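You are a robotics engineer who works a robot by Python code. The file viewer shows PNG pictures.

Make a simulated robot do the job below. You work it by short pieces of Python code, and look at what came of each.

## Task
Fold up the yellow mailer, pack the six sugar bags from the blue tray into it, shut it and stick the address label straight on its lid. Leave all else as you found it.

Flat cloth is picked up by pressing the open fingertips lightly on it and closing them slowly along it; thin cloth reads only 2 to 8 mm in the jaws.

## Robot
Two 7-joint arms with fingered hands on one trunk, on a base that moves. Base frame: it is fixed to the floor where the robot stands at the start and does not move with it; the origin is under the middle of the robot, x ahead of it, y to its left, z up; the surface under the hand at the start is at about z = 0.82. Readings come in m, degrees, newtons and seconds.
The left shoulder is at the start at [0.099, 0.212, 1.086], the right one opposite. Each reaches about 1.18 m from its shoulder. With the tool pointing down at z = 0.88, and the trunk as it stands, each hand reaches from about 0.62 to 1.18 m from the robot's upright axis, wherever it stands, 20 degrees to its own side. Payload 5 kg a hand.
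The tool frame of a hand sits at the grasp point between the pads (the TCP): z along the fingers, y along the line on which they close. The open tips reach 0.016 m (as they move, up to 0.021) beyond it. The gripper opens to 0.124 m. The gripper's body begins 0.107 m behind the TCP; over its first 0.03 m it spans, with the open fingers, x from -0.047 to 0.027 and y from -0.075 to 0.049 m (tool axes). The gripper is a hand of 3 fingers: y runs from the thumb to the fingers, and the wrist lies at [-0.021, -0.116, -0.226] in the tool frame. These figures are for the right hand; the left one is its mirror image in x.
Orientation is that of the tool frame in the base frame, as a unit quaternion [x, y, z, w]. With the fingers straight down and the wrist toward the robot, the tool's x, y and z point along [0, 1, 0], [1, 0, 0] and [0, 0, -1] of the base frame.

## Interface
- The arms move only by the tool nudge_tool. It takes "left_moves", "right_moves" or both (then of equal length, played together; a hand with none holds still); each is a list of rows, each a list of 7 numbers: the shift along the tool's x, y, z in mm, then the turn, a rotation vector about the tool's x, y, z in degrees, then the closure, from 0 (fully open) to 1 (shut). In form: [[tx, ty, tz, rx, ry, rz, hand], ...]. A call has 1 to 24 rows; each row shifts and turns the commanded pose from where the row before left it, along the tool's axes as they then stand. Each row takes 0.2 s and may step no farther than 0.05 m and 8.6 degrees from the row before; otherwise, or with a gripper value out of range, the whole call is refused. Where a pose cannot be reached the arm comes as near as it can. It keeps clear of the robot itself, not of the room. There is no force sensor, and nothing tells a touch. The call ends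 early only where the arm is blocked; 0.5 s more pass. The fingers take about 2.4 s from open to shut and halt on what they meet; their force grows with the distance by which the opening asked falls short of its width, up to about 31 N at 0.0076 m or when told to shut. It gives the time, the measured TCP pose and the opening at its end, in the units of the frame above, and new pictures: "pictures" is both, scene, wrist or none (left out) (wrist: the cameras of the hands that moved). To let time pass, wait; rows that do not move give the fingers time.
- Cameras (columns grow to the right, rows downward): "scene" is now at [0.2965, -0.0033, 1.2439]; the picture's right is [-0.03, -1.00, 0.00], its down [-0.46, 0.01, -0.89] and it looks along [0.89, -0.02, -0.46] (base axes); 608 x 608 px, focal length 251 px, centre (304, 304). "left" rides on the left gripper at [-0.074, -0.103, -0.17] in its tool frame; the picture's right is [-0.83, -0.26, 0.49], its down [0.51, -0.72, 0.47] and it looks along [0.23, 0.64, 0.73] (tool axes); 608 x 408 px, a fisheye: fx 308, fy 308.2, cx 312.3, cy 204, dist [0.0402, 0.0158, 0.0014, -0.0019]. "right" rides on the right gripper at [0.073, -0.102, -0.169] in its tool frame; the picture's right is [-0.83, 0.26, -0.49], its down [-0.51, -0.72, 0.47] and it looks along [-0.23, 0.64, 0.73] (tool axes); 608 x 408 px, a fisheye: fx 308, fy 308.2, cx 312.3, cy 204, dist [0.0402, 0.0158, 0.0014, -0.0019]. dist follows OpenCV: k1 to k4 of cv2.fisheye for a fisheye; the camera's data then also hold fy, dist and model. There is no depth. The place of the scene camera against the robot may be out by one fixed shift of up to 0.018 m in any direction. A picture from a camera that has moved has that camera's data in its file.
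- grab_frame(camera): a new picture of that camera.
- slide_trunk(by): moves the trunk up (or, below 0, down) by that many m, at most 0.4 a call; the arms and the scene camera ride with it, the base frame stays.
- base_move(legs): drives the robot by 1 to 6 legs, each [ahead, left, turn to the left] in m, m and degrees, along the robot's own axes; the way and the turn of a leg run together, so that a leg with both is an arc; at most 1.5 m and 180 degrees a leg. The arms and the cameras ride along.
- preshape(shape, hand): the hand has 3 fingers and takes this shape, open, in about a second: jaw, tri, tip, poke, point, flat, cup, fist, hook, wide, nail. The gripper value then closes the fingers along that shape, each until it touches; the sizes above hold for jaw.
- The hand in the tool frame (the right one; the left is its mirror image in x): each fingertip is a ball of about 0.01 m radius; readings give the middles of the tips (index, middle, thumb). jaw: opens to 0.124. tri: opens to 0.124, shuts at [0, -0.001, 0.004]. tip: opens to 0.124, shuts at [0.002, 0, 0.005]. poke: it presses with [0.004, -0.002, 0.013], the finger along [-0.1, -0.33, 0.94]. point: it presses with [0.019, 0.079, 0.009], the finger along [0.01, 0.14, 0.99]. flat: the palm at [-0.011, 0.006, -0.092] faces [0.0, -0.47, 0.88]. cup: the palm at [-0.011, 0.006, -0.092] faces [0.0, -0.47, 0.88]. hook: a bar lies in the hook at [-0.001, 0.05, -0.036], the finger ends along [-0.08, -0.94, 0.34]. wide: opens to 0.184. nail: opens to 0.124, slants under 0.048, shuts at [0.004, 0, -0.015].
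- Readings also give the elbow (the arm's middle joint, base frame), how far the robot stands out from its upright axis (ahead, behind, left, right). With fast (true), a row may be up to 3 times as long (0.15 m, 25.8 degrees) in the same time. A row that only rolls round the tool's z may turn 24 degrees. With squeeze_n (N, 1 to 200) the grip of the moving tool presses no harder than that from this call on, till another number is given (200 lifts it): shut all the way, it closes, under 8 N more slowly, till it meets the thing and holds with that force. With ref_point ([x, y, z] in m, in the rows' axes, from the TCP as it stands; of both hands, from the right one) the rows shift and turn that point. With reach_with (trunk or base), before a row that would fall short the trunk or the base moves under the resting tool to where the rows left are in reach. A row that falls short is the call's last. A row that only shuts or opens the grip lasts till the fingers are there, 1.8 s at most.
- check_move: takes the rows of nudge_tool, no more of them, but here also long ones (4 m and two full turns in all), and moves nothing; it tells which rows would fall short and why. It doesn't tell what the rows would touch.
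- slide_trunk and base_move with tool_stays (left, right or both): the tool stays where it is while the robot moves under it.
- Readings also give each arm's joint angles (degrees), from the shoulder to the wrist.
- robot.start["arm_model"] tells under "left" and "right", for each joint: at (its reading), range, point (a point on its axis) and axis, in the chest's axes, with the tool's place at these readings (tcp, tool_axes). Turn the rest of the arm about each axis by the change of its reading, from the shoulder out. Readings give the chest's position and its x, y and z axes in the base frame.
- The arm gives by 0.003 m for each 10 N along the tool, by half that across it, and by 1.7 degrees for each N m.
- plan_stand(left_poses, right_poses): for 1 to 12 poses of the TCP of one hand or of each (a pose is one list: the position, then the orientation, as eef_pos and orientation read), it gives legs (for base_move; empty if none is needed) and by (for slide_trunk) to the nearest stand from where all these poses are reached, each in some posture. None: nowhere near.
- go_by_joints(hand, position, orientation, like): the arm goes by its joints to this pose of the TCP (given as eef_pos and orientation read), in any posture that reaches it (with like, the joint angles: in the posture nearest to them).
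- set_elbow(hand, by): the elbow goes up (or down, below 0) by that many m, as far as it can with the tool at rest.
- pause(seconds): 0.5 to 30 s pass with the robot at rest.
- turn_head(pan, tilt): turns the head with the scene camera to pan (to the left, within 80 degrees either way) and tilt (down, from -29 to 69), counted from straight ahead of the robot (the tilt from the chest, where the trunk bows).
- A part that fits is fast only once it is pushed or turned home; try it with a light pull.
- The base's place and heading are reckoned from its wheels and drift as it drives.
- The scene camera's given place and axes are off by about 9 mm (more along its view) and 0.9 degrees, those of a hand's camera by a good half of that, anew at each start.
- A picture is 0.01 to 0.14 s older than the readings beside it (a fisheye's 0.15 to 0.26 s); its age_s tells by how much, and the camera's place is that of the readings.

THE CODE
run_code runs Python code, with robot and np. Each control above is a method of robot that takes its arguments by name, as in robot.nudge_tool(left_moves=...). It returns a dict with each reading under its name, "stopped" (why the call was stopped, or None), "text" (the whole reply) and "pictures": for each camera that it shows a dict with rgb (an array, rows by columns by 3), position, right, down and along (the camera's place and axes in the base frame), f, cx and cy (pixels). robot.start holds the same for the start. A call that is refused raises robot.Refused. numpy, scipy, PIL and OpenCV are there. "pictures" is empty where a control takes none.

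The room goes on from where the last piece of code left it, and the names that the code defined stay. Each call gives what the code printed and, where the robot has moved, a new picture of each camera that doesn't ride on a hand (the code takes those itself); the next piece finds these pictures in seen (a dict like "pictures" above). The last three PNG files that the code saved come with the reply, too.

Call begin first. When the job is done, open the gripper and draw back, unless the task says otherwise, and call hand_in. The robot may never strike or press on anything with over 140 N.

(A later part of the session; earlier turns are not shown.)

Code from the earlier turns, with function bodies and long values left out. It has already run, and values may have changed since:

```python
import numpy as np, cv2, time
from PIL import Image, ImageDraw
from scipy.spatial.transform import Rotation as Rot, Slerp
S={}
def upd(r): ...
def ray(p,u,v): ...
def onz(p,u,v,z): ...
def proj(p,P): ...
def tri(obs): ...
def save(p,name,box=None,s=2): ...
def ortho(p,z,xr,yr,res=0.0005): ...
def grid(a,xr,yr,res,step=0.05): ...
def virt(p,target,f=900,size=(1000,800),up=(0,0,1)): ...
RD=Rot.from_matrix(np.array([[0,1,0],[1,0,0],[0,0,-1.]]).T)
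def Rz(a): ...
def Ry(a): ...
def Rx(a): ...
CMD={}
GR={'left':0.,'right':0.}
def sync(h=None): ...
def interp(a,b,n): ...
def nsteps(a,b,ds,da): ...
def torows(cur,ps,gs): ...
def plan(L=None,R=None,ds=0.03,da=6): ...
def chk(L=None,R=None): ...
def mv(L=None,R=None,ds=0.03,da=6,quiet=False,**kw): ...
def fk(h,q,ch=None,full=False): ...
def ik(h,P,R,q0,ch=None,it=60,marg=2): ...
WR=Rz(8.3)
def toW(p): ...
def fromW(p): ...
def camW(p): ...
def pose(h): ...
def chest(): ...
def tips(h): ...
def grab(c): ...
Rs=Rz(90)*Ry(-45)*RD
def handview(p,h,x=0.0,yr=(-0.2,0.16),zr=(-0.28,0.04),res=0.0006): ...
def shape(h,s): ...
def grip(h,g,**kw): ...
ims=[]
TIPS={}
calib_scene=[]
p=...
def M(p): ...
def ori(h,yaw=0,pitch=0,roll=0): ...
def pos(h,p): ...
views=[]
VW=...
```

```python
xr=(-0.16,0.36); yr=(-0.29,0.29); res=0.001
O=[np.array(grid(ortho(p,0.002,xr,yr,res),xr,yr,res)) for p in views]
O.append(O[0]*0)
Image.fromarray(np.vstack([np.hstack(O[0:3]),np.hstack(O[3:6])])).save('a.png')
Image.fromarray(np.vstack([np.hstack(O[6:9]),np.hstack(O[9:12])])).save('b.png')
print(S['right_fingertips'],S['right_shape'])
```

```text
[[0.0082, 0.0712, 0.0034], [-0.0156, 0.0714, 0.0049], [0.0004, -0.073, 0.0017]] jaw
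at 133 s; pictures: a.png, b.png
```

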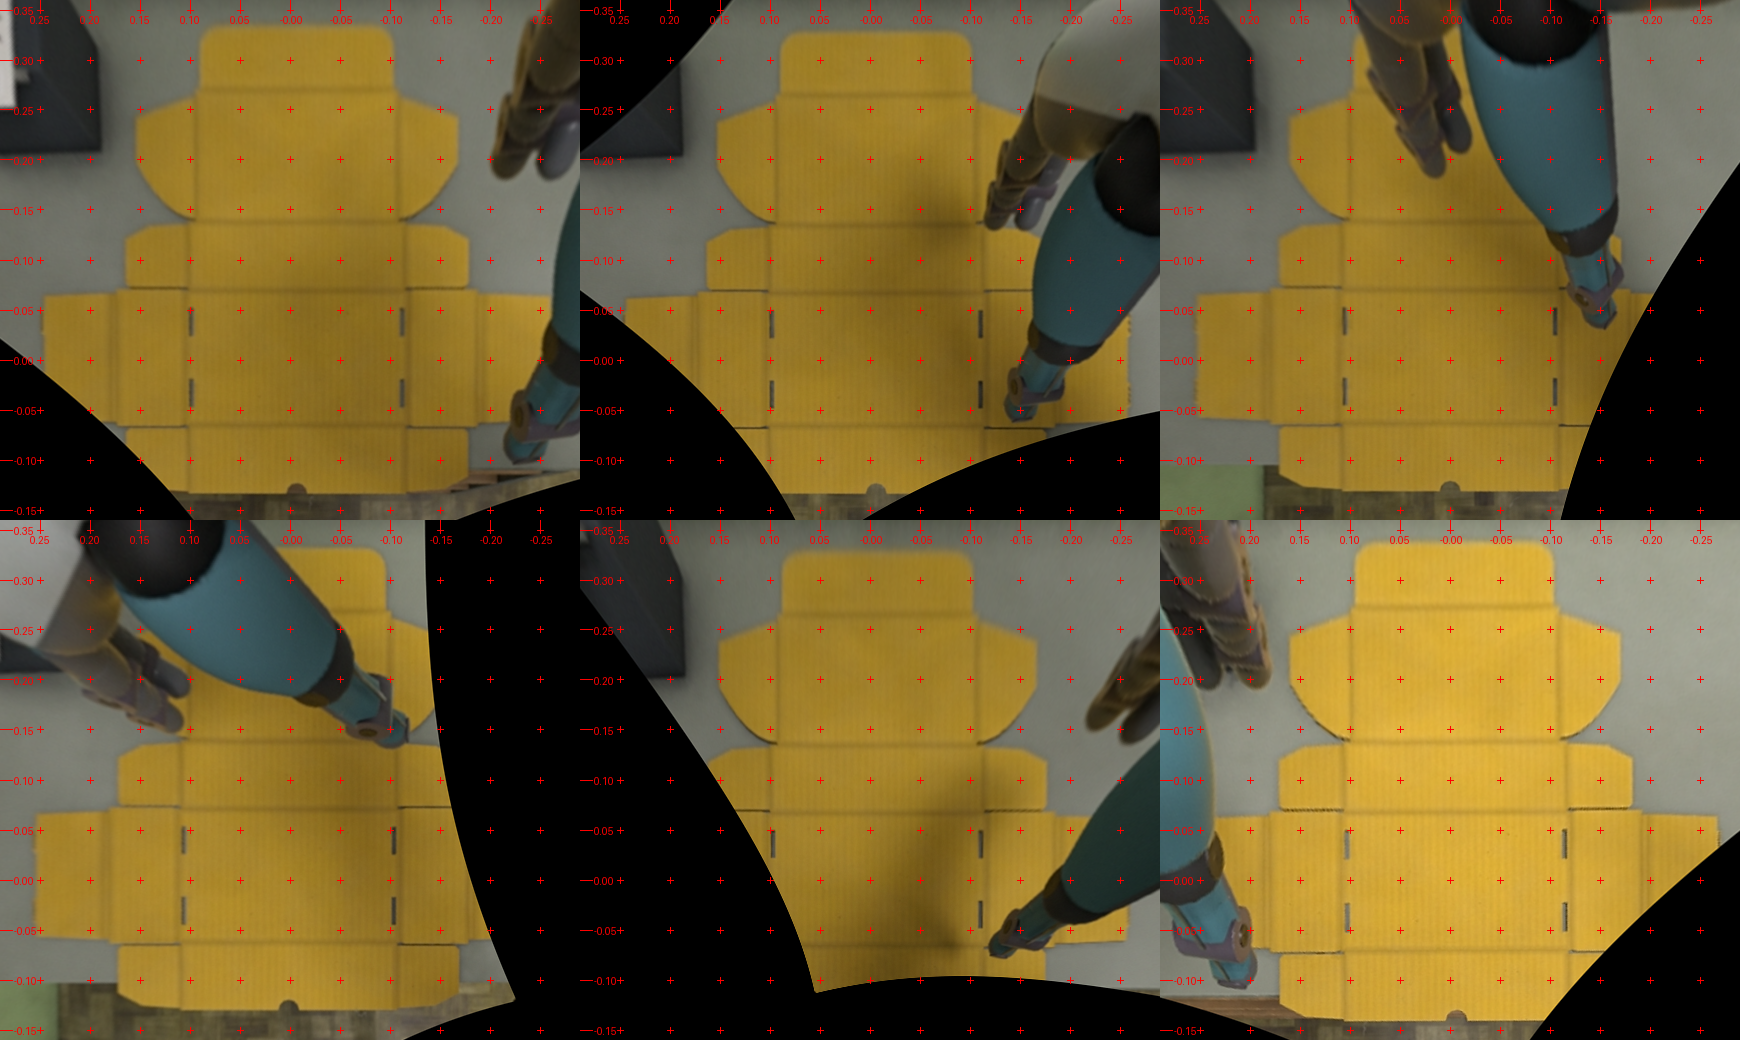

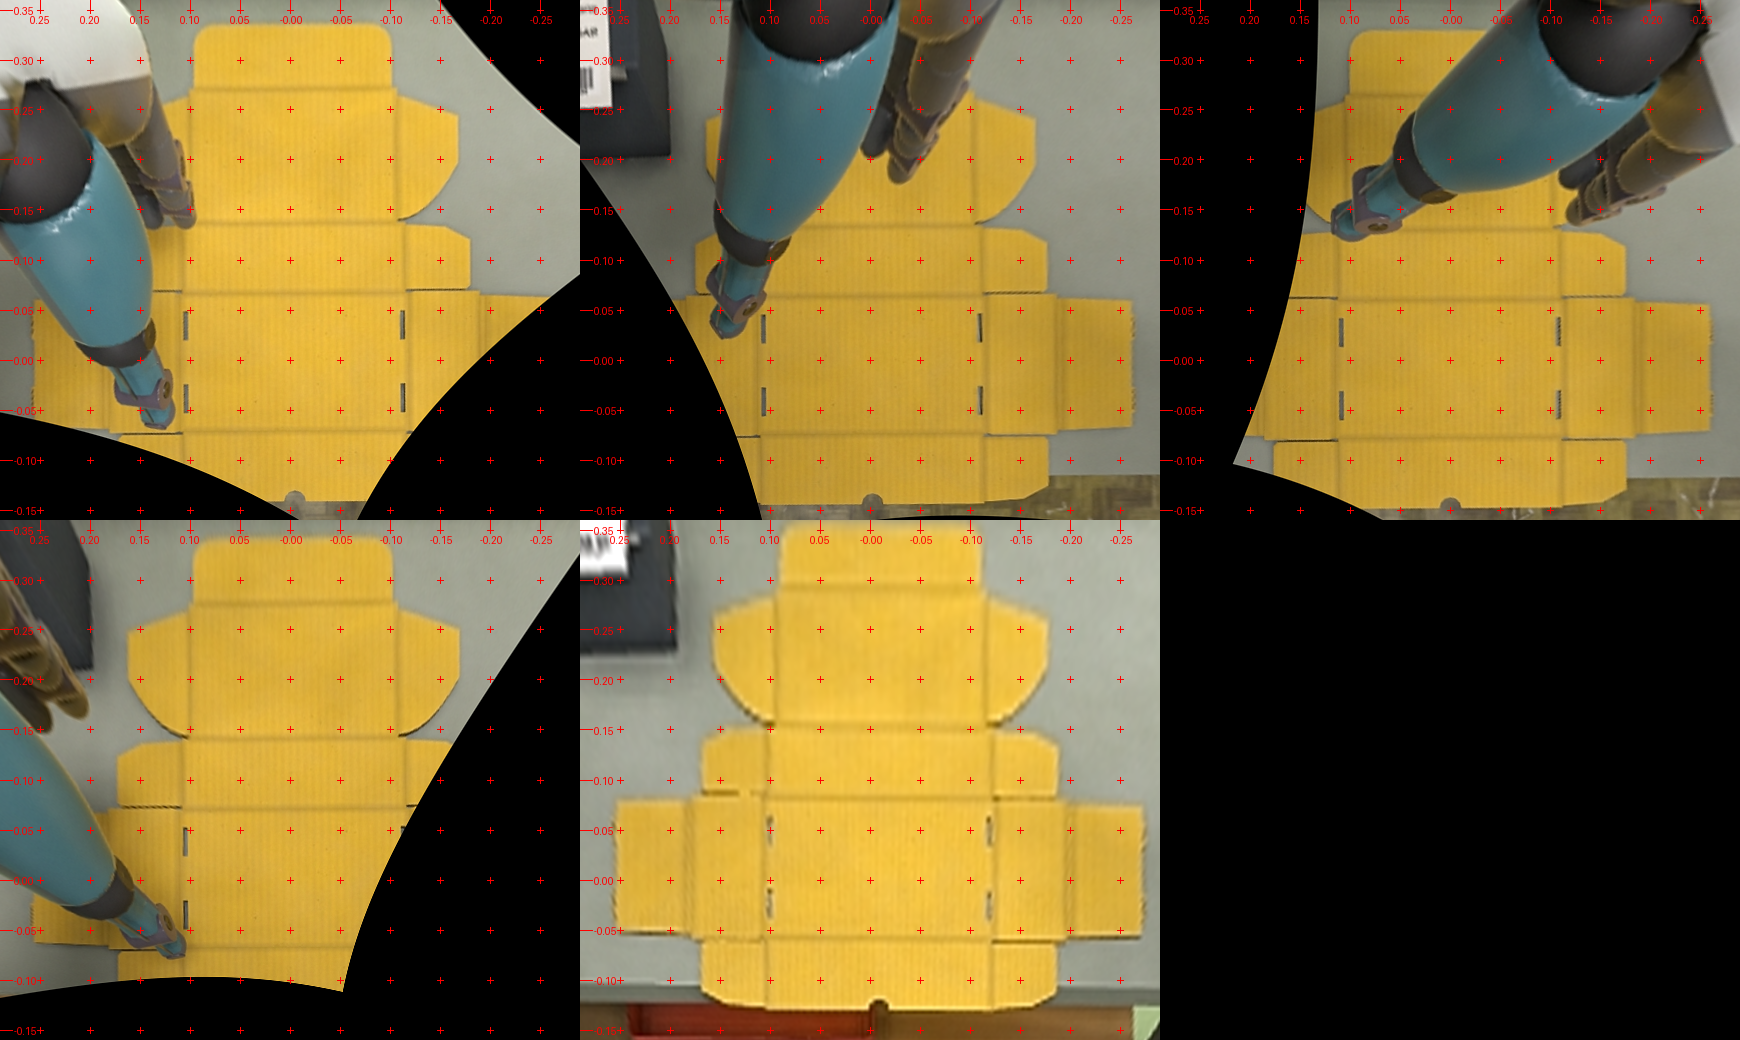

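```python
from scipy.optimize import least_squares
res=0.0005; xr=(-0.2,0.4); yr=(-0.32,0.32)
def yel(a):
    a=a.astype(np.float32); return (a[...,0]-a[...,2])/(a[...,0]+a[...,2]+20)
OY=[yel(ortho(p,0.002,xr,yr,res)) for p in views]
F=[(0.038,0.099),(-0.033,0.099),(0.038,-0.112),(-0.033,-0.112),(-0.128,-0.007),(0.33,0.085),(0.33,-0.098),(0.243,0.154),(0.245,-0.168),(0.126,0.158),(0.126,-0.172),(0.265,0.095),(0.265,-0.108),(0.07,0.168),(0.07,-0.182),(0.063,0.246),(-0.066,0.165),(-0.066,-0.178),(0.137,0.115),(0.137,-0.125)]
def px(x,y): return int(round((xr[1]-x)/res)),int(round((yr[1]-y)/res))
obs=[]; hw=40; sr=24
for j,(x,y) in enumerate(F):
    r0,c0=px(x,y); T=OY[0][r0-hw:r0+hw+1,c0-hw:c0+hw+1]
    s=''
    for i,p in enumerate(views):
        sr=50 if p['cam']=='scene' else 30
        A=OY[i][r0-hw-sr:r0+hw+sr+1,c0-hw-sr:c0+hw+sr+1]
        m=cv2.matchTemplate(A,T,cv2.TM_CCOEFF_NORMED); k=np.unravel_index(m.argmax(),m.shape)
        if m.max()>(0.75 if j<4 else 0.93) and 0<k[0]<2*sr and 0<k[1]<2*sr:
            X=np.array([xr[1]-(r0+k[0]-sr)*res,yr[1]-(c0+k[1]-sr)*res,0.002]); obs.append((i,j,proj(p,X))); s+=' %d'%i
    print(j,s,end=' | ')
def corr(p,c):
    q=dict(p); B=np.array([p['right'],p['down'],p['along']]).T
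    U,_,Vt=np.linalg.svd(B); B=U@Vt
    q['position']=p['position']+B@c[:3]; B2=B@Rot.from_rotvec(c[3:]).as_matrix()
    q['right'],q['down'],q['along']=B2.T; return q
ci={'right':0,'left':1,'scene':2}
def resid(v):
    C=v[:18].reshape(3,6); z=v[18]; X=v[19:].reshape(-1,2); Q=[corr(p,C[ci[p['cam']]]) for p in views]
    e=[(proj(Q[i],[*X[j],z])-uv)/0.6 for i,j,uv in obs]
    pri=[C[:2,:3].ravel()/0.004,C[:2,3:].ravel()/0.007,C[2,:3]/0.009,C[2,3:]/0.012,(X-np.array(F)).ravel()/0.1]
    return np.concatenate(e+pri)
v0=np.r_[np.zeros(18),0.002,np.array(F).ravel()]
so=least_squares(resid,v0,loss='soft_l1',x_scale=0.003)
C=so.x[:18].reshape(3,6); print('\n',np.c_[C[:,:3]*1000,np.degrees(C[:,3:])],'z',so.x[18]); print(so.x[19:].reshape(-1,2))
e=resid(so.x)[:2*len(obs)].reshape(-1,2)*0.6
for i in range(len(views)): 
    m=[k for k,o in enumerate(obs) if o[0]==i]; print(i,len(m),e[m].mean(0),e[m].std(0))
cov=np.linalg.inv(so.jac.T@so.jac); print(np.sqrt(np.diag(cov))[:21]*1000)
```

```text
0  0 1 2 3 5 6 7 8 9 10 | 1  0 1 2 3 5 7 8 10 | 2  0 1 2 3 4 5 6 7 8 10 | 3  0 1 2 3 4 5 6 7 8 10 | 4  0 1 2 3 5 6 7 8 | 5  0 1 4 5 6 8 9 10 | 6  0 1 3 4 5 6 9 10 | 7  0 1 2 4 5 9 10 | 8  0 4 5 6 7 9 10 | 9  0 1 2 3 4 5 7 8 9 10 | 10  0 1 4 5 6 7 8 10 | 11  0 1 2 4 5 6 8 9 10 | 12  0 1 3 4 5 6 9 10 | 13  0 1 2 3 5 9 10 | 14  0 4 5 6 7 8 10 | 15  0 1 2 3 5 10 | 16  0 2 3 5 8 10 | 17  0 3 7 8 10 | 18  0 1 2 4 5 9 | 19  0 4 5 6 7 9 | 
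 [[  3.9435  -5.9694 -15.8746  -0.1884  -0.447   -0.197 ]
 [ -4.6611  -0.0423  -3.3197  -0.0938  -0.3374   0.2934]
 [ -6.9021  -3.3577  -4.2026  -0.5504  -0.2997  -0.4259]] z 0.005377737892266617
[[ 0.035   0.1103]
 [-0.038   0.1104]
 [ 0.0358 -0.1072]
 [-0.0371 -0.1075]
 [-0.1352  0.0001]
 [ 0.3341  0.0961]
 [ 0.3336 -0.0922]
 [ 0.2453  0.167 ]
 [ 0.2472 -0.1637]
 [ 0.1258  0.1711]
 [ 0.1256 -0.1682]
 [ 0.2678  0.1065]
 [ 0.2679 -0.1023]
 [ 0.068   0.1814]
 [ 0.0687 -0.1788]
 [ 0.0603  0.2617]
 [-0.0725  0.1783]
 [-0.0707 -0.1762]
 [ 0.1367  0.1276]
 [ 0.1374 -0.1203]]
0 20 [-0.2582  0.1569] [0.2144 0.1329]
1 15 [-0.4195  0.1559] [0.8526 1.5453]
2 12 [0.7177 0.8811] [0.2867 0.4396]
3 12 [ 0.1451 -0.4992] [0.3268 0.4349]
4 13 [ 0.0355 -0.226 ] [0.5743 0.2514]
5 19 [-0.6595  0.5071] [2.1624 1.4415]
6 12 [ 0.1616 -0.1325] [0.2731 0.3029]
7 11 [ 0.7162 -1.5514] [0.4289 0.8626]
8 12 [-0.0574  1.8793] [2.4801 5.4227]
9 11 [-0.001   0.2051] [0.4053 0.2053]
10 17 [0.     0.0003] [0.1296 0.2661]
[0.7927 0.7254 1.1962 1.6695 1.7739 1.8469 0.8243 0.7011 1.173  1.7086 1.906  1.9121 5.0045 4.5649 3.6264 4.9897 5.4093 4.0275 0.6733 0.4321 0.5594]
at 133 s; pictures: none, as the robot has not moved
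```

```python
for p in views[:10]:
    (P,R),tp=p['hands'][p['cam']]; B=np.array([p['right'],p['down'],p['along']]).T
    print(p['cam'],R.inv().apply(p['position']-P)*1000, R.inv().apply(p['along']))
for it in range(2):
    e=resid(so.x)[:2*len(obs)].reshape(-1,2)*0.6
    obs=[o for o,x in zip(obs,e) if np.linalg.norm(x)<3.5]
    so=least_squares(resid,so.x,loss='soft_l1',x_scale=0.003)
C=so.x[:18].reshape(3,6); print('\n',np.c_[C[:,:3]*1000,np.degrees(C[:,3:])],'z',so.x[18])
e=resid(so.x)[:2*len(obs)].reshape(-1,2)*0.6
for i in range(len(views)): 
    m=[k for k,o in enumerate(obs) if o[0]==i]; print(i,len(m),e[m].mean(0),e[m].std(0))
def drawtips(p,h,im,s,box=(0,0)):
    d=ImageDraw.Draw(im); (P,R),tp=p['hands'][h]
    for t in tp:
        X=P+R.apply(t); v=X-p['position']; v/=np.linalg.norm(v); a=np.cross(v,[0.3,0.2,1]); a/=np.linalg.norm(a); b=np.cross(v,a)
        uv=proj(p,np.array([X+0.01*(np.cos(k)*a+np.sin(k)*b) for k in np.linspace(0,6.283,25)]))
        d.line([((u+0.5-box[0])*s,(w+0.5-box[1])*s) for u,w in uv],fill=(0,255,0))
    return im
ims=[]
for i,box in ((0,(230,130,400,400)),(5,(230,130,400,400))):
    p=views[i]
    for q in (p,corr(p,C[ci[p['cam']]])):
        im=Image.fromarray(p['rgb'][box[1]:box[3],box[0]:box[2]]).resize((170*3,270*3),Image.LANCZOS); ims.append(np.array(drawtips(q,p['cam'],im,3,box)))
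Image.fromarray(np.hstack(ims)).resize((1836,729)).save('a.png')
```

```text
right [  72.0761 -101.8879 -167.646 ] [-0.232   0.6407  0.7319]
right [  71.7808 -102.9217 -169.9538] [-0.2331  0.6396  0.7325]
right [  73.3438 -102.0466 -169.2039] [-0.2305  0.6404  0.7325]
right [  74.265  -103.6568 -167.3069] [-0.2326  0.6402  0.7322]
right [  72.5319 -102.3506 -167.1352] [-0.2322  0.6416  0.7309]
left [ -75.0554 -103.6412 -168.5115] [0.2325 0.6429 0.7298]
left [ -74.255  -105.2499 -169.2111] [0.2297 0.6422 0.7313]
left [ -73.3966 -103.6152 -170.206 ] [0.2322 0.6405 0.732 ]
left [ -74.0527 -101.9325 -171.0917] [0.2306 0.6388 0.7339]
left [ -74.433  -103.978  -171.0982] [0.2287 0.6424 0.7315]

 [[  4.0886  -6.1519 -16.2048  -0.1729  -0.4538  -0.2362]
 [ -5.1331  -0.0377  -3.5606  -0.0934  -0.3096   0.2733]
 [ -6.9632  -3.7958  -5.1341  -0.5629  -0.3051  -0.4515]] z 0.00557359328399941
0 20 [-0.2382  0.1693] [0.1914 0.1355]
1 14 [-0.6307 -0.2072] [0.5849 0.2862]
2 12 [0.7051 0.8668] [0.2572 0.4135]
3 12 [ 0.1662 -0.5   ] [0.2763 0.3971]
4 13 [ 0.0751 -0.218 ] [0.5911 0.2664]
5 18 [-0.1609  0.1902] [0.2383 0.1665]
6 12 [ 0.2169 -0.1456] [0.2351 0.289 ]
7 10 [ 0.768  -1.3302] [0.4192 0.3758]
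8 11 [-0.6829  0.2571] [0.5287 0.3369]
9 11 [-0.0452  0.2213] [0.4177 0.169 ]
10 17 [-0.0005  0.0001] [0.1387 0.2729]
at 133 s; pictures: a.png
```

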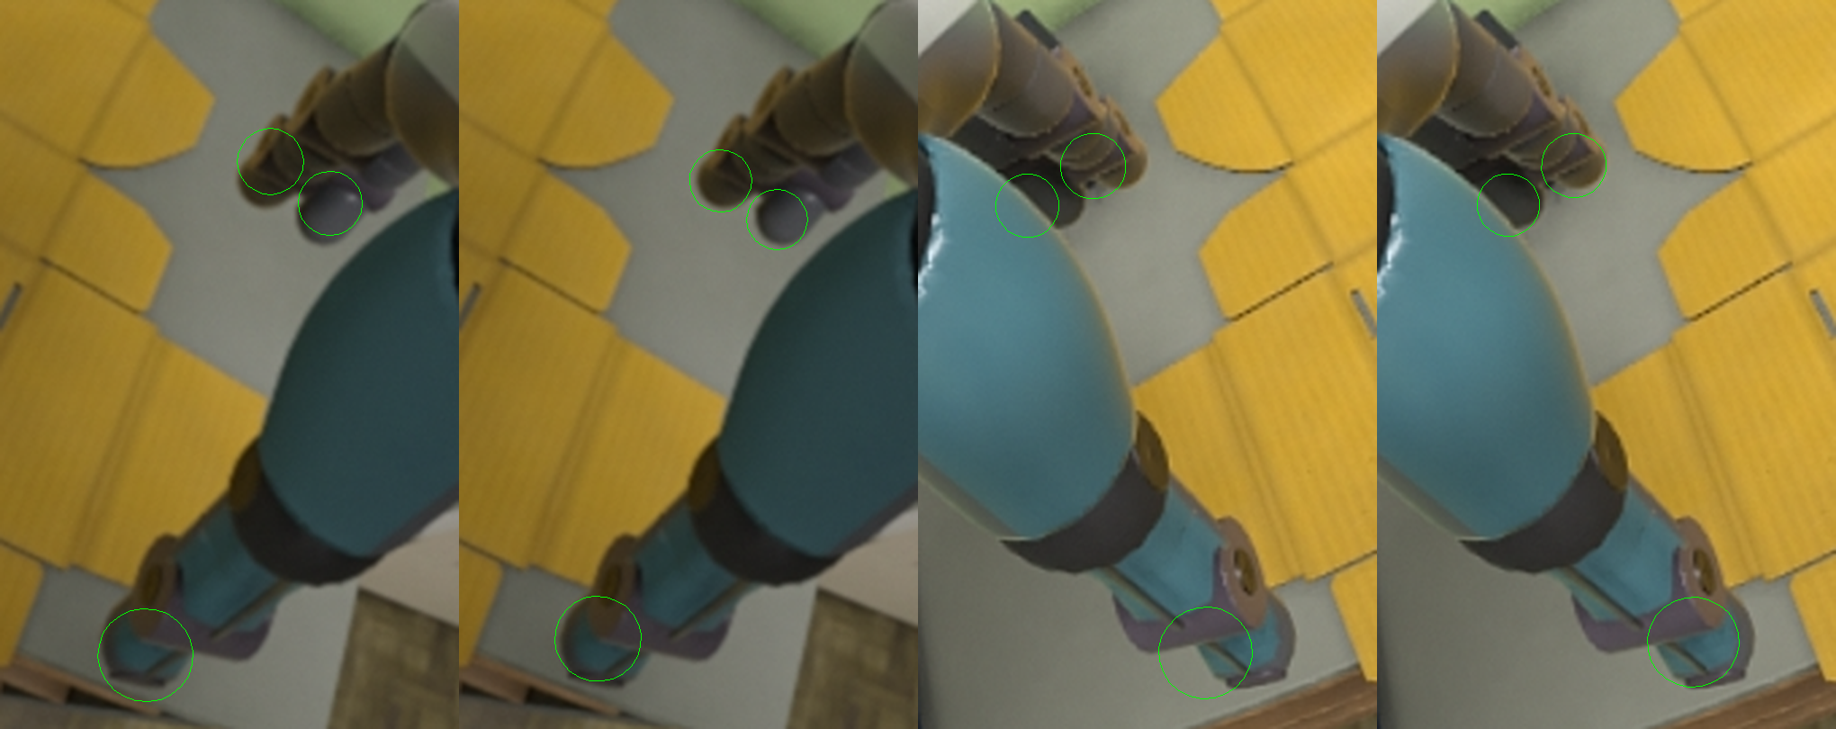

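```python
MOUNT={}
for h in ('right','left'):
    ps_=[];rs_=[]
    for p in views:
        if p['cam']==h:
            (P,R),_=p['hands'][h]; ps_.append(R.inv().apply(p['position']-P)); rs_.append((R.inv()*Rot.from_matrix(np.array([p['right'],p['down'],p['along']]).T)).as_quat())
    MOUNT[h]=(np.mean(ps_,0),Rot.from_quat(rs_).mean())
def blend(p,w):
    if p['cam']=='scene': return p
    h=p['cam']; (P,R),_=p['hands'][h]; q=dict(p)
    R1=Rot.from_matrix(np.array([p['right'],p['down'],p['along']]).T); R2=R*MOUNT[h][1]
    q['position']=(1-w)*p['position']+w*(P+R.apply(MOUNT[h][0]))
    q['right'],q['down'],q['along']=(R1*Rot.from_rotvec(w*(R1.inv()*R2).as_rotvec())).as_matrix().T; return q
views0=list(views); sols={}
for w in (0,0.5,1):
    views=[blend(p,w) for p in views0]
    s_=least_squares(resid,so.x,loss='soft_l1',x_scale=0.003); sols[w]=s_
    C=s_.x[:18].reshape(3,6); print(w,s_.cost,'\n',np.c_[C[:,:3]*1000,np.degrees(C[:,3:])],'z',s_.x[18])
```

```text
0 92.87143606761305 
 [[  4.0886  -6.1519 -16.2048  -0.1729  -0.4538  -0.2362]
 [ -5.1331  -0.0377  -3.5606  -0.0934  -0.3096   0.2733]
 [ -6.9632  -3.7958  -5.1341  -0.5629  -0.3051  -0.4515]] z 0.005573593250608775
0.5 65.11080238305418 
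 [[  2.967   -5.6717 -15.9734  -0.0236  -0.4181  -0.4369]
 [ -5.0436   0.7972  -3.4812  -0.1967  -0.4067   0.0749]
 [ -6.0477  -3.0606  -7.0548  -0.5667  -0.4444  -0.6311]] z 0.0038592501861979167
1 62.27114993471276 
 [[  2.257   -5.3799 -16.2617   0.126   -0.3962  -0.6629]
 [ -4.9199   1.6786  -3.8585  -0.2959  -0.5479  -0.1366]
 [ -4.7303  -2.3799  -9.9964  -0.5592  -0.6109  -0.8228]] z 0.0021807163060322283
at 133 s; pictures: none, as the robot has not moved
```

```python
def filt(h,g=0.3):
    p,r=pose(h); c,cr=CMD[h]
    CMD[h]=(c+g*(p-c), Rot.from_rotvec(g*(r*cr.inv()).as_rotvec())*cr)
def fm(L=None,R=None,g=0.3,**kw):
    ok=mv(L=L,R=R,**kw)
    if ok:
        if L is not None: filt('left',g)
        if R is not None: filt('right',g)
    return ok
CMD['right']=(CMD['right'][0]+np.array([0.3,-1.9,1.4])/1000,CMD['right'][1])
CMD['left']=(CMD['left'][0]+np.array([1,-0.8,2.1])/1000,CMD['left'][1])
grip('left',0.7)
fm(L=[([0,0.05,0.12],ori('left',30)),([0,0.03,0.035],None)])
for z in (0.028,0.024,0.022,0.020,0.018,0.016,0.014,0.012,0.010):
    mv(L=[([0,0.03,z],None)],quiet=True)
    print(z,round(pose('left')[0][2],4),np.round(np.array(S['left_fingertips'])*1000,1).tolist(),tips('left')[:,2]-0.01)
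mv(L=[([0,0.03,0.04],None)])
```

```text
left [0.001  0.0304 0.0341] err mm [ 1.   0.4 -0.9] deg [ 0.3 -0.4 -0.1] w 0.0361 q [71.7, 20.0, -37.9, 91.0, 36.5, -77.5, 8.9]
0.028 0.0266 [[-8.0, 28.2, 5.0], [15.9, 28.4, 5.6], [-0.2, -30.2, 4.4]] [0.0117 0.0113 0.012 ]
0.024 0.0214 [[-8.0, 28.2, 5.0], [15.9, 28.4, 5.6], [-0.2, -30.2, 4.4]] [0.0065 0.006  0.0069]
0.022 0.0199 [[-8.0, 28.2, 5.0], [15.9, 28.4, 5.6], [-0.2, -30.2, 4.4]] [0.005  0.0045 0.0054]
0.02 0.0192 [[-8.0, 28.2, 5.0], [15.9, 28.4, 5.6], [-0.2, -30.2, 4.4]] [0.0043 0.0038 0.0047]
0.018 0.0188 [[-8.0, 28.2, 5.0], [15.9, 28.4, 5.6], [0.6, -29.2, 4.2]] [0.0038 0.0033 0.0046]
0.016 0.0189 [[-7.9, 24.6, 3.4], [14.5, 25.9, 5.7], [0.0, -28.5, 2.4]] [0.0054 0.0033 0.0065]
0.014 0.0195 [[-9.4, 27.7, 4.6], [15.3, 28.0, 5.0], [-0.4, -29.3, 2.5]] [0.0048 0.0046 0.007 ]
0.012 0.0196 [[-9.1, 29.1, 5.1], [15.3, 28.0, 5.0], [0.4, -28.7, 4.2]] [0.0045 0.0047 0.0054]
0.01 0.0199 [[-8.4, 29.6, 4.8], [15.3, 28.0, 5.0], [1.2, -29.0, 4.4]] [0.0052 0.0051 0.0054]
left [-0.0028  0.0294  0.0375] err mm [-2.8 -0.6 -2.5] deg [ 0.2 -0.2 -0. ] w 0.0391 q [71.7, 20.1, -37.6, 91.6, 36.6, -78.1, 9.1]
at 149 s; pictures: scene
```

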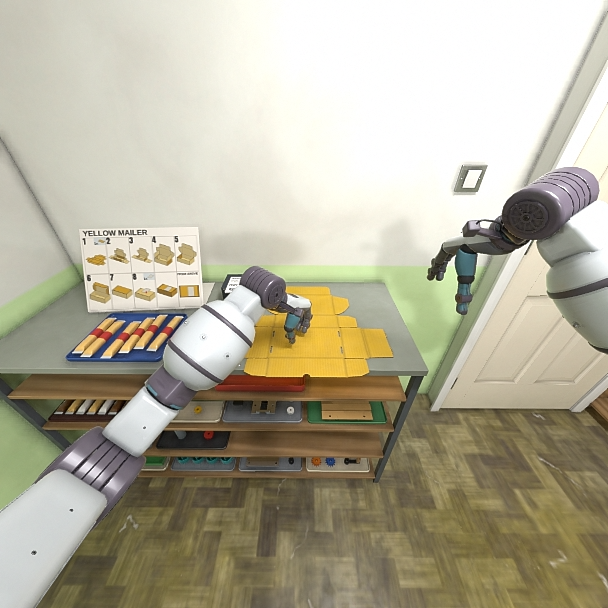

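```python
filt('left',0.5)
fm(L=[([-0.02,0.12,0.12],None),([-0.08,0.33,0.25],ori('left'))])
views=[blend(p,0.6) for p in views0]
so=least_squares(lambda v:np.r_[resid(v),(v[18]-0.0045)/0.0005],so.x,loss='soft_l1',x_scale=0.003)
C=so.x[:18].reshape(3,6); print(np.c_[C[:,:3]*1000,np.degrees(C[:,3:])],'z',so.x[18])
CAL={k:C[i] for k,i in ci.items()}
XF=so.x[19:].reshape(-1,2); print(XF[:4], XF[:4].mean(0))
Q=[corr(p,CAL[p['cam']]) for p in views]
res=0.0004; xr=(-0.16,0.35); yr=(-0.29,0.29)
st=[]
for p in Q[:10]:
    a=ortho(p,so.x[18],xr,yr,res).astype(np.float32)
    y=yel(a); good=(y>0.35)
    ref=np.median(a[good],0); a=a/ref*np.array([220,170,50]); a[a.sum(-1)<150]=np.nan; st.append(a)
med=np.nan_to_num(np.nanmedian(np.array(st),0)).clip(0,255).astype(np.uint8)
grid(med,xr,yr,res).save('a.png')
```

```text
left [-0.078   0.3315  0.2499] err mm [ 2.   1.5 -0.1] deg [-0.4  0.1 -0. ] w 0.0388 q [73.4, 42.9, -17.5, 109.6, 44.5, -100.8, 26.7]
[[  2.9546  -5.8187 -16.1679   0.0041  -0.4163  -0.4803]
 [ -5.1826   0.7701  -3.7189  -0.2156  -0.428    0.0353]
 [ -5.8356  -3.223   -7.3048  -0.5644  -0.474   -0.6674]] z 0.004055285601228649
[[ 0.0347  0.1117]
 [-0.0386  0.1114]
 [ 0.037  -0.1068]
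 [-0.0363 -0.1076]] [-0.0008  0.0022]
at 154 s; pictures: scene, a.png
```

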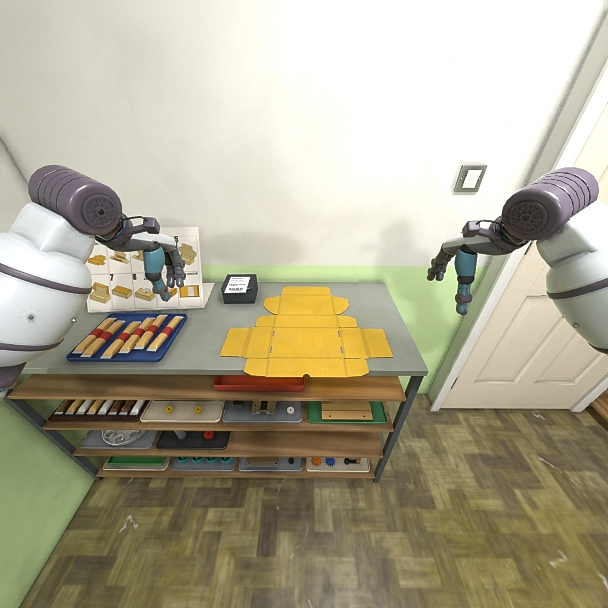

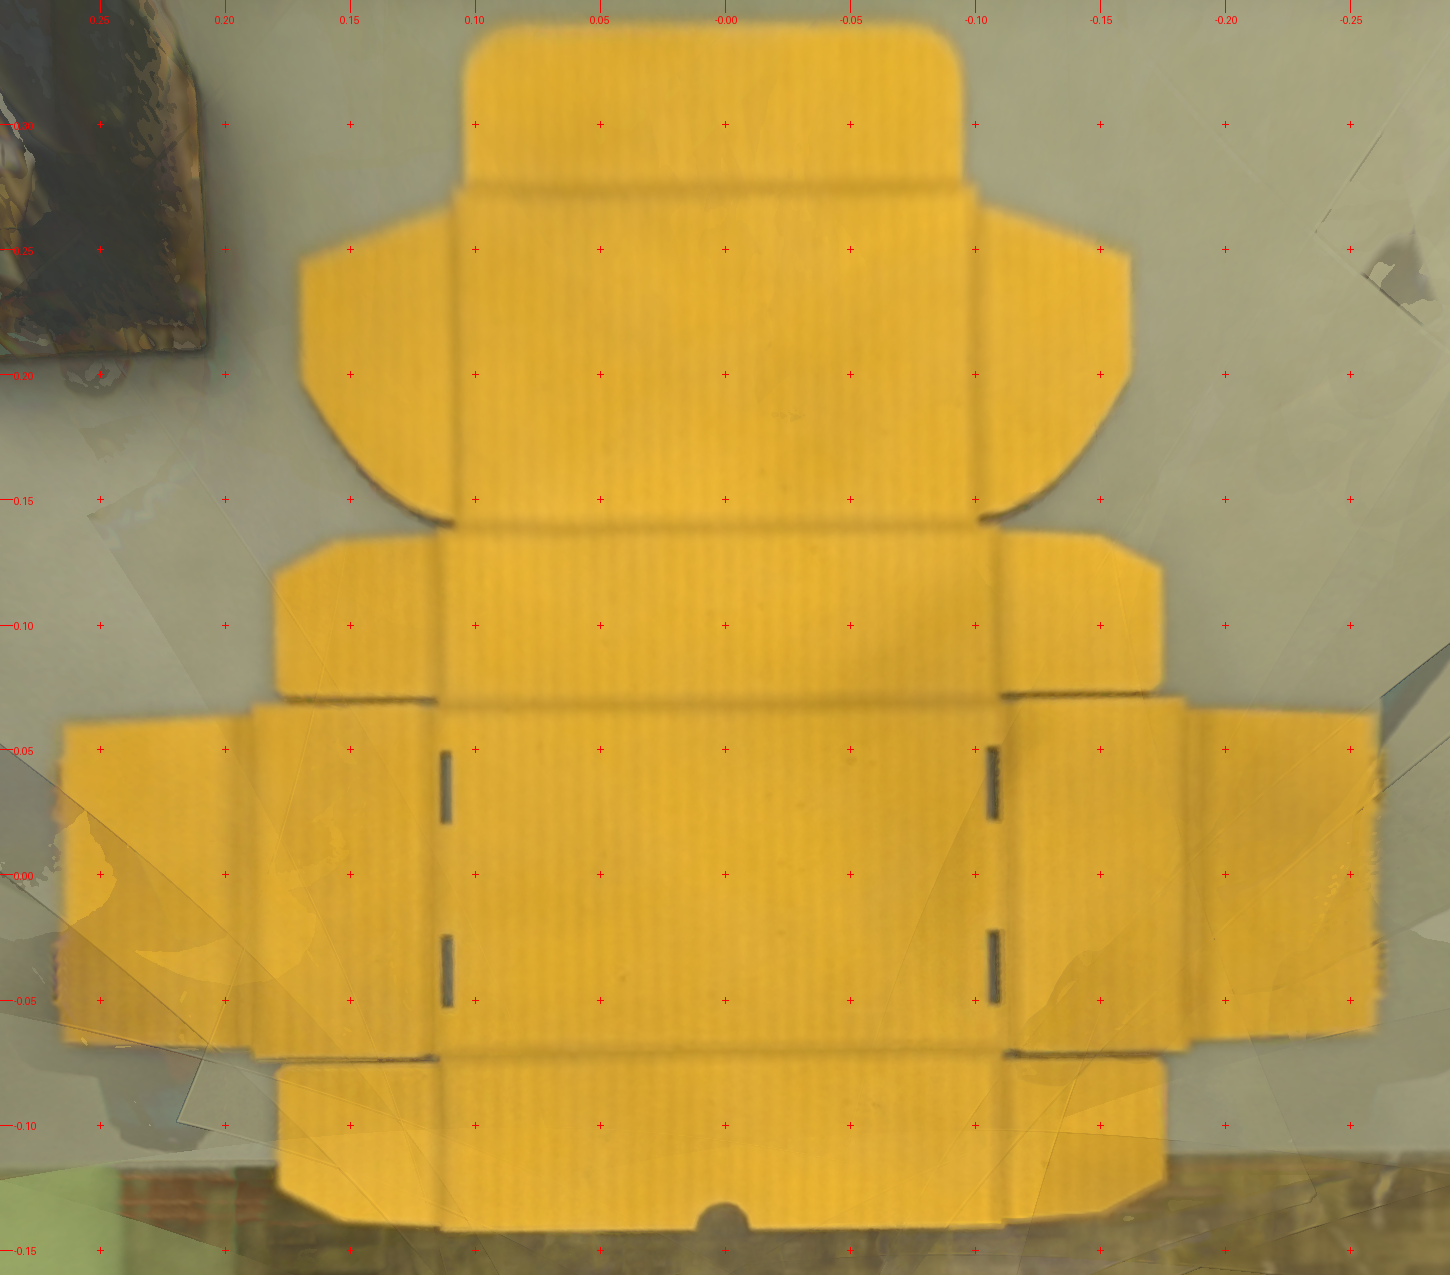

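```python
# re-centre the work frame on the blank, table top z=0
oldC={h:(fromW(CMD[h][0]),WR*CMD[h][1]) for h in CMD}
WO=fromW([-0.0014,0.002,0.0025]); WR=Rz(8.9)
for h in CMD: CMD[h]=(toW(oldC[h][0]),WR.inv()*oldC[h][1])
src5=r'''
def grab(c):
    r=robot.grab_frame(camera=c); upd(r); p=camW(r['pictures'][c]); p['cam']=c
    p['hands']={h:(pose(h),np.array(S[h+'_fingertips'])) for h in ('left','right')}
    return corr(blend(p,0.6),CAL[c])
HU,HV=0.0695,0.1158
def sym(poly,s): return [(u,s*v) for u,v in poly]
PAN={}  # name: parent, hinge point, axis, flat polygon
PAN['base']=(None,None,None,[(-HU,-HV),(HU,-HV),(HU,HV),(-HU,HV)])
PAN['F']=('base',(-HU,0),(0,1),[(-HU,-.112),(-HU,.112),(-.1398,.112),(-.1398,-.112)])
PAN['B']=('base',(HU,0),(0,-1),[(HU,-.112),(HU,.112),(.1418,.112),(.1418,-.112)])
PAN['L']=('B',(.1418,0),(0,-1),[(.1418,-.1044),(.1418,.1044),(.2762,.1044),(.2762,-.1044)])
PAN['T']=('L',(.2762,0),(0,-1),[(.2762,-.0995),(.2762,.0995),(.325,.0995),(.337,.094),(.3426,.082),(.3426,-.082),(.337,-.094),(.325,-.0995)])
for n,s in (('l',1),('r',-1)):
    PAN['Fe'+n]=('F',(0,s*.112),(s,0),sym([(-.0725,.112),(-.0725,.1775),(-.1225,.1775),(-.1355,.152),(-.1378,.112)],s))
    PAN['Be'+n]=('B',(0,s*.112),(s,0),sym([(.0725,.112),(.0725,.1775),(.1225,.1775),(.1365,.152),(.1388,.112)],s))
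    PAN['O'+n]=('base',(0,s*HV),(s,0),sym([(-.071,HV),(.071,HV),(.071,.187),(-.071,.187)],s))
    PAN['S'+n]=('O'+n,(0,s*.187),(s,0),sym([(-.0665,.187),(.0665,.187),(.0665,.1934),(-.0665,.1934)],s))
    PAN['I'+n]=('S'+n,(0,s*.1934),(s,0),sym([(-.0665,.1934),(.0665,.1934),(.0635,.2628),(-.0635,.2628)],s))
    PAN['W'+n]=('L',(0,s*.1044),(s,0),sym([(.1435,.1044),(.149,.122),(.161,.139),(.178,.152),(.200,.166),(.247,.166),(.268,.1044)],s))
ZM=0.001
def frames(st):
    T={}; b=np.eye(4); b[:3,:3]=(Rz(st.get('yaw',0))*Ry(st.get('pit',0))*Rx(st.get('rol',0))).as_matrix(); b[:3,3]=[st.get('x',0),st.get('y',0),ZM+st.get('z',0)]; T['base']=b
    for n,(par,hp,ax,_) in PAN.items():
        if par is None: continue
        a=st.get(n,0)
        if n[0]=='S': a=st.get('R'+n[1],0)/2
        if n[0]=='I': a=st.get('R'+n[1],0)/2
        Rm=Rot.from_rotvec(np.radians(a)*np.array([*ax,0.])).as_matrix(); p=np.array([*hp,0.]); m=np.eye(4); m[:3,:3]=Rm; m[:3,3]=p-Rm@p; T[n]=T[par]@m
    return T
def pt(st,n,u,v,w=0,T=None):
    T=T or frames(st); return (T[n]@np.array([u,v,w,1.]))[:3]
def polys(st):
    T=frames(st); return {n:np.array([(T[n]@np.array([u,v,0,1.]))[:3] for u,v in PAN[n][3]]) for n in PAN}
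def overlay(p,st,s=2,box=None,col=(255,0,0),only=None,tipsof=()):
    a=p['rgb']; box=box or (0,0,a.shape[1],a.shape[0]); a=a[box[1]:box[3],box[0]:box[2]]
    if p.get('cam')=='right': a=np.clip(a.astype(float)*1.3,0,255).astype(np.uint8)
    im=Image.fromarray(np.ascontiguousarray(a)); im=im.resize((int(im.width*s),int(im.height*s)),Image.LANCZOS); d=ImageDraw.Draw(im)
    if st is not None:
        for n,P in polys(st).items():
            if only and n not in only: continue
            for i in range(len(P)):
                uv=proj(p,np.linspace(P[i],P[(i+1)%len(P)],8)); d.line([((u+.5-box[0])*s,(v+.5-box[1])*s) for u,v in uv],fill=col)
    for h in tipsof: drawtips(p,h,im,s,box)
    return im
# hand joints (right hand, mm): index PIP,DIP,tip; middle PIP,DIP,tip; thumb MCP,IP,tip
MC=[(-14,38,-41),(-13,2,-39),(-13,-4,-57)]
HJ={('jaw',0):[(10,52,-40),(9,63,-11),(9,71,4),(-16,74,-50),(-16,76,-16),(-16,72,5),(0,-53,-59),(0,-69,-19),(0,-72,2)],
('jaw',.5):[(10,49,-41),(9,45,-10),(8,41,5),(-16,63,-46),(-16,53,-13),(-15,40,5),(0,-54,-61),(0,-56,-21),(0,-42,4)],
('jaw',1):[(10,22,-39),(9,12,-9),(8,8,5),(-16,39,-39),(-16,19,-11),(-15,8,5),(0,-38,-59),(0,-21,-20),(0,-9,4)],
('tip',0):[(8,47,-41),(3,57,-12),(0,66,5),*MC,(0,-52,-59),(0,-70,-21),(0,-72,2)],
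('tip',.6):[(8,47,-41),(3,43,-12),(0,34,5),*MC,(0,-52,-60),(0,-51,-20),(0,-35,4)],
('tip',1):[(8,15,-42),(5,7,-11),(3,7,5),*MC,(0,-35,-61),(0,-23,-19),(0,-9,4)],
('nail',.6):[(8,63,-49),(5,50,-21),(3,35,-13),*MC,(1,-60,-62),(2,-64,-24),(2,-35,-15)],
('nail',.8):[(8,57,-45),(6,39,-18),(5,22,-15),*MC,(1,-57,-62),(2,-53,-23),(2,-23,-16)],
('nail',1):[(8,44,-41),(7,23,-17),(7,7,-14),*MC,(1,-54,-61),(2,-38,-24),(2,-9,-17)],
('poke',0):[(9,11,-42),(8,-3,-15),(7,-12,-1),*MC,(8,-54,-62),(18,-27,-30),(22,6,-44)],
('point',0):[(14,62,-47),(17,72,-15),(19,77,0),(-14,30,-42),(-14,-4,-52),(-15,-8,-70),(10,-25,-64),(20,4,-30),(24,37,-33)],
('flat',0):[(14,80,-66),(16,105,-42),(17,119,-30),(-15,84,-64),(-15,114,-38),(-15,130,-24),(25,5,-93),(42,44,-68),(51,69,-57)],
('hook',0):[(12,74,-52),(12,58,-24),(12,42,-20),(-15,78,-52),(-15,64,-20),(-15,46,-12),(30,2,-92),(52,35,-68),(62,58,-51)],
('wide',0):[(10,80,-64),(9,95,-37),(8,101,-19),(-16,92,-75),(-16,100,-42),(-16,102,-19),(0,-53,-66),(0,-86,-33),(0,-103,-18)]}
def hj(shp,g=0):
    ks=sorted(k[1] for k in HJ if k[0]==shp); A=np.array([HJ[(shp,k)] for k in ks],float)
    if len(ks)==1: return A[0]/1000
    return np.array([[np.interp(g,ks,A[:,i,j]) for j in range(3)] for i in range(9)])/1000
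def caps(h,shp,g=0):
    J=hj(shp,g); m=lambda *a:np.array(a)/1000
    im,mm,tb,wr=m(11,36,-99),m(-15,38,-101),m(0,-40,-123),m(-21,-116,-226); fl=m(-21,-65,-158)
    c=[('i1',im,J[0],.0115),('i2',J[0],J[1],.0105),('i3',J[1],J[2],.0095),('m1',mm,J[3],.0115),('m2',J[3],J[4],.0105),('m3',J[4],J[5],.0095),
       ('t1',tb,J[6],.017),('t2',J[6],J[7],.012),('t3',J[7],J[8],.0105),('palm',m(8,25,-108),m(0,-50,-145),.018),('palm',m(-20,25,-108),m(-22,-50,-145),.018),
       ('wrist',fl,wr,.03),('wrist',wr+m(-45,0,0),wr+m(35,0,0),.04),('cam',m(73,-102,-169),m(78,-118,-188),.017),('cam',m(73,-102,-169),m(5,-65,-155),.007)]
    if h=='left': c=[(n,a*[-1,1,1],b*[-1,1,1],r) for n,a,b,r in c]
    return c
def spheres(h,shp,g,P,R):
    X=[];r_=[];N=[]
    for n,a,b,r in caps(h,shp,g):
        k=max(2,int(np.linalg.norm(b-a)/0.006)+1); X+=list(np.linspace(a,b,k)); r_+=[r]*k; N+=[n]*k
    return P+R.apply(np.array(X)),np.array(r_),np.array(N)
def pdist(X,n,T):
    L=(X-T[n][:3,3])@T[n][:3,:3]; P=np.array(PAN[n][3]); Q=L[:,:2]; d=np.full(len(X),9.); sg=[]
    for i in range(len(P)):
        a,b=P[i],P[(i+1)%len(P)]; t=np.clip((Q-a)@(b-a)/((b-a)@(b-a)),0,1); d=np.minimum(d,np.linalg.norm(Q-a-t[:,None]*(b-a),axis=1))
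        sg.append((b-a)[0]*(Q-a)[:,1]-(b-a)[1]*(Q-a)[:,0])
    sg=np.array(sg); ins=(sg>=0).all(0)|(sg<=0).all(0); d[ins]=0
    return np.hypot(d,L[:,2])-0.001
def clear(st,hands,lim=0.008):
    T=frames(st); out=[]; SP={}
    for h,(shp,g,P,R) in hands.items():
        X,r,N=SP[h]=spheres(h,shp,g,np.array(P),R)
        for n in PAN:
            d=pdist(X,n,T)-r; k=d.argmin()
            if d[k]<lim: out.append('%s.%s-%s %.0f'%(h[0],N[k],n,d[k]*1000))
        d=np.hypot(np.maximum(-0.113-X[:,0],0),np.maximum(X[:,2],0))-r; k=d.argmin()
        if d[k]<min(lim,0.006): out.append('%s.%s-table %.0f'%(h[0],N[k],d[k]*1000))
    if len(SP)==2:
        (X,r,N),(Y,s,Mn)=SP['left'],SP['right']; D=np.linalg.norm(X[:,None]-Y[None],axis=2)-r[:,None]-s[None]; k=np.unravel_index(D.argmin(),D.shape)
        if D[k]<0.03: out.append('HANDS %s-%s %.0f'%(N[k[0]],Mn[k[1]],D[k]*1000))
    return out
def tipoff(h,shp,f,g=0):
    t=hj(shp,g)[{'i':2,'m':5,'t':8}[f]].copy()
    if h=='left': t[0]*=-1
    return t
def at(h,shp,f,X,R,g=0): return (np.array(X,float)-R.apply(tipoff(h,shp,f,g)),R)
def look(st,cams=('left','right'),name='a',tipsof=(),s=1.5):
    global PIC
    PIC={c:grab(c) for c in cams}
    ims=[]
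    for c in cams:
        if c=='scene':
            uv=proj(PIC[c],[0.03,0,0.05]).astype(int); b=(uv[0]-114,uv[1]-76,uv[0]+114,uv[1]+77); f=lambda t:np.array(overlay(PIC[c],t,s*608/228,b,tipsof=tipsof).resize((int(608*s),int(408*s))))
        else: f=lambda t:np.array(overlay(PIC[c],t,s,tipsof=tipsof if t is not None else ()))
        ims.append(np.vstack([f(None),f(st)]) if st is not None else f(None))
    Image.fromarray(np.hstack(ims)).save(name+'.png')
'''
open('/workdir/h5.py','w').write(src5); exec(src5)
ST={}
def arcF(th,rho,v,st=None,off=0.0105):
    s=dict(st or ST); s['F']=th; return pt(s,'F',-HU-rho,v,-off)
Lh=at('left','point','i',[0.04,0.05,0.011],ori('left',80,0))
for th,pit,rho in [(0,-32,.060),(20,-32,.06),(45,-28,.057),(70,-22,.055),(90,-15,.052),(120,-5,.052),(150,5,.052)]:
    Rh=at('right','flat','m',arcF(th,rho,-0.06),ori('right',0,pit))
    q,e=ik('right',*Rh,S['right_joint angles'])
    print(th,clear(dict(F=th),{'left':('point',0,*Lh),'right':('flat',0,*Rh)}),q.round(0),round(e,4),fk('right',q,full=True)[2][[3,4,5]].round(2).tolist())
```

```text
0 ['l.i3-base -1', 'l.i3-table 1', 'r.m3-F -1'] [ 34.  30. -50. 121. -37. -64.  67.] 0.0 [[-0.7, -0.43, -0.01], [-0.61, -0.31, -0.02], [-0.44, -0.07, 0.03]]
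20 ['l.i3-base -1', 'l.i3-table 1', 'r.m3-F 0'] [ 35.  31. -51. 123. -35. -66.  66.] 0.0001 [[-0.69, -0.43, -0.01], [-0.6, -0.32, -0.01], [-0.44, -0.07, 0.05]]
45 ['l.i3-base -1', 'l.i3-table 1', 'r.m3-F -0'] [ 41.  32. -52. 126. -26. -73.  63.] 0.0 [[-0.65, -0.44, 0.01], [-0.57, -0.32, 0.01], [-0.43, -0.07, 0.1]]
70 ['l.i3-base -1', 'l.i3-table 1', 'r.m3-F -0'] [ 48.  32. -53. 128. -14. -80.  60.] 0.0 [[-0.6, -0.44, 0.02], [-0.52, -0.32, 0.04], [-0.4, -0.07, 0.14]]
90 ['l.i3-base -1', 'l.i3-table 1', 'r.m3-F -0'] [ 54.  32. -52. 127.  -3. -86.  59.] 0.0001 [[-0.56, -0.44, 0.04], [-0.48, -0.32, 0.07], [-0.37, -0.07, 0.18]]
120 ['l.i3-base -1', 'l.i3-table 1', 'r.m3-F -0'] [ 62.  31. -51. 123.  13. -93.  57.] 0.0002 [[-0.51, -0.43, 0.07], [-0.43, -0.32, 0.11], [-0.32, -0.07, 0.23]]
150 ['l.i3-base -1', 'l.i3-table 1', 'r.m3-F -0'] [ 68.  29. -50. 116.  25. -98.  55.] 0.0 [[-0.47, -0.42, 0.09], [-0.38, -0.31, 0.13], [-0.26, -0.07, 0.26]]
at 154 s; pictures: none, as the robot has not moved
```

```python
grip('left',0); shape('left','point'); shape('right','flat')
RL=ori('left',80,0)
fm(L=[at('left','point','i',[0.04,0.05,0.10],RL)],R=[at('right','flat','m',[-0.20,-0.08,0.12],ori('right',0,-32))])
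fm(L=[at('left','point','i',[0.04,0.05,0.02],RL)],R=[at('right','flat','m',[-0.17,-0.06,-0.013],ori('right',0,-32))])
print(tips('left'),tips('right'))
for z in (0.013,0.010,0.008):
    mv(L=[at('left','point','i',[0.04,0.05,z],RL)]); print(tips('left')[0],S['left_fingertips'][0])
look(ST,tipsof=('left','right'))
```

```text
left [0.0461 0.1269 0.1009] err mm [ 0.7 -2.2  0.9] deg [-0.  -0.  -0.3] w 0.0 q [85.6, 21.5, -32.6, 65.9, 73.0, -90.1, -54.2]
right [-0.296  -0.0646  0.0284] err mm [ 1.5  0.4 -2.4] deg [-0.  -0.3 -0.1] w 0.0002 q [38.5, 37.7, -55.1, 141.3, -31.4, -81.2, 62.9]
left [0.0447 0.1285 0.0189] err mm [-0.7 -0.7 -1.1] deg [-0.  -0.  -0.1] w 0.0 q [81.3, 20.8, -33.2, 63.1, 71.5, -85.3, -58.8]
right [-0.2664 -0.0463 -0.1032] err mm [ 1.1 -1.3 -1. ] deg [-0.1 -0.2 -0.2] w 0.0002 q [35.7, 35.0, -58.4, 124.2, -39.9, -68.9, 73.7]
[[0.0397 0.0486 0.0183]
 [0.0571 0.1393 0.087 ]
 [0.0291 0.0883 0.0527]] [[-0.182  -0.0301 -0.0201]
 [-0.1692 -0.0613 -0.0135]
 [-0.239   0.0052 -0.0186]]
left [0.0447 0.1283 0.0114] err mm [-0.7 -0.9 -1.6] deg [ 0.   0.  -0.1] w 0.0 q [81.0, 20.6, -33.2, 62.7, 71.4, -84.8, -59.3]
[0.0396 0.0484 0.0108] [-0.0186, 0.0778, 0.0006]
left [0.046  0.128  0.0086] err mm [ 0.7 -1.1 -1.4] deg [-0.1  0.1 -0.1] w 0.0 q [80.9, 20.5, -33.2, 62.2, 71.4, -84.6, -59.6]
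[0.041  0.0482 0.0082] [-0.0186, 0.0778, 0.0006]
left [0.0469 0.1285 0.0079] err mm [ 1.6 -0.6 -0.1] deg [-0.1 -0.  -0.1] w 0.0 q [80.9, 20.5, -33.2, 62.1, 71.4, -84.5, -59.8]
[0.0419 0.0487 0.0075] [-0.0186, 0.0778, 0.0006]
at 171 s; pictures: scene, a.png
```

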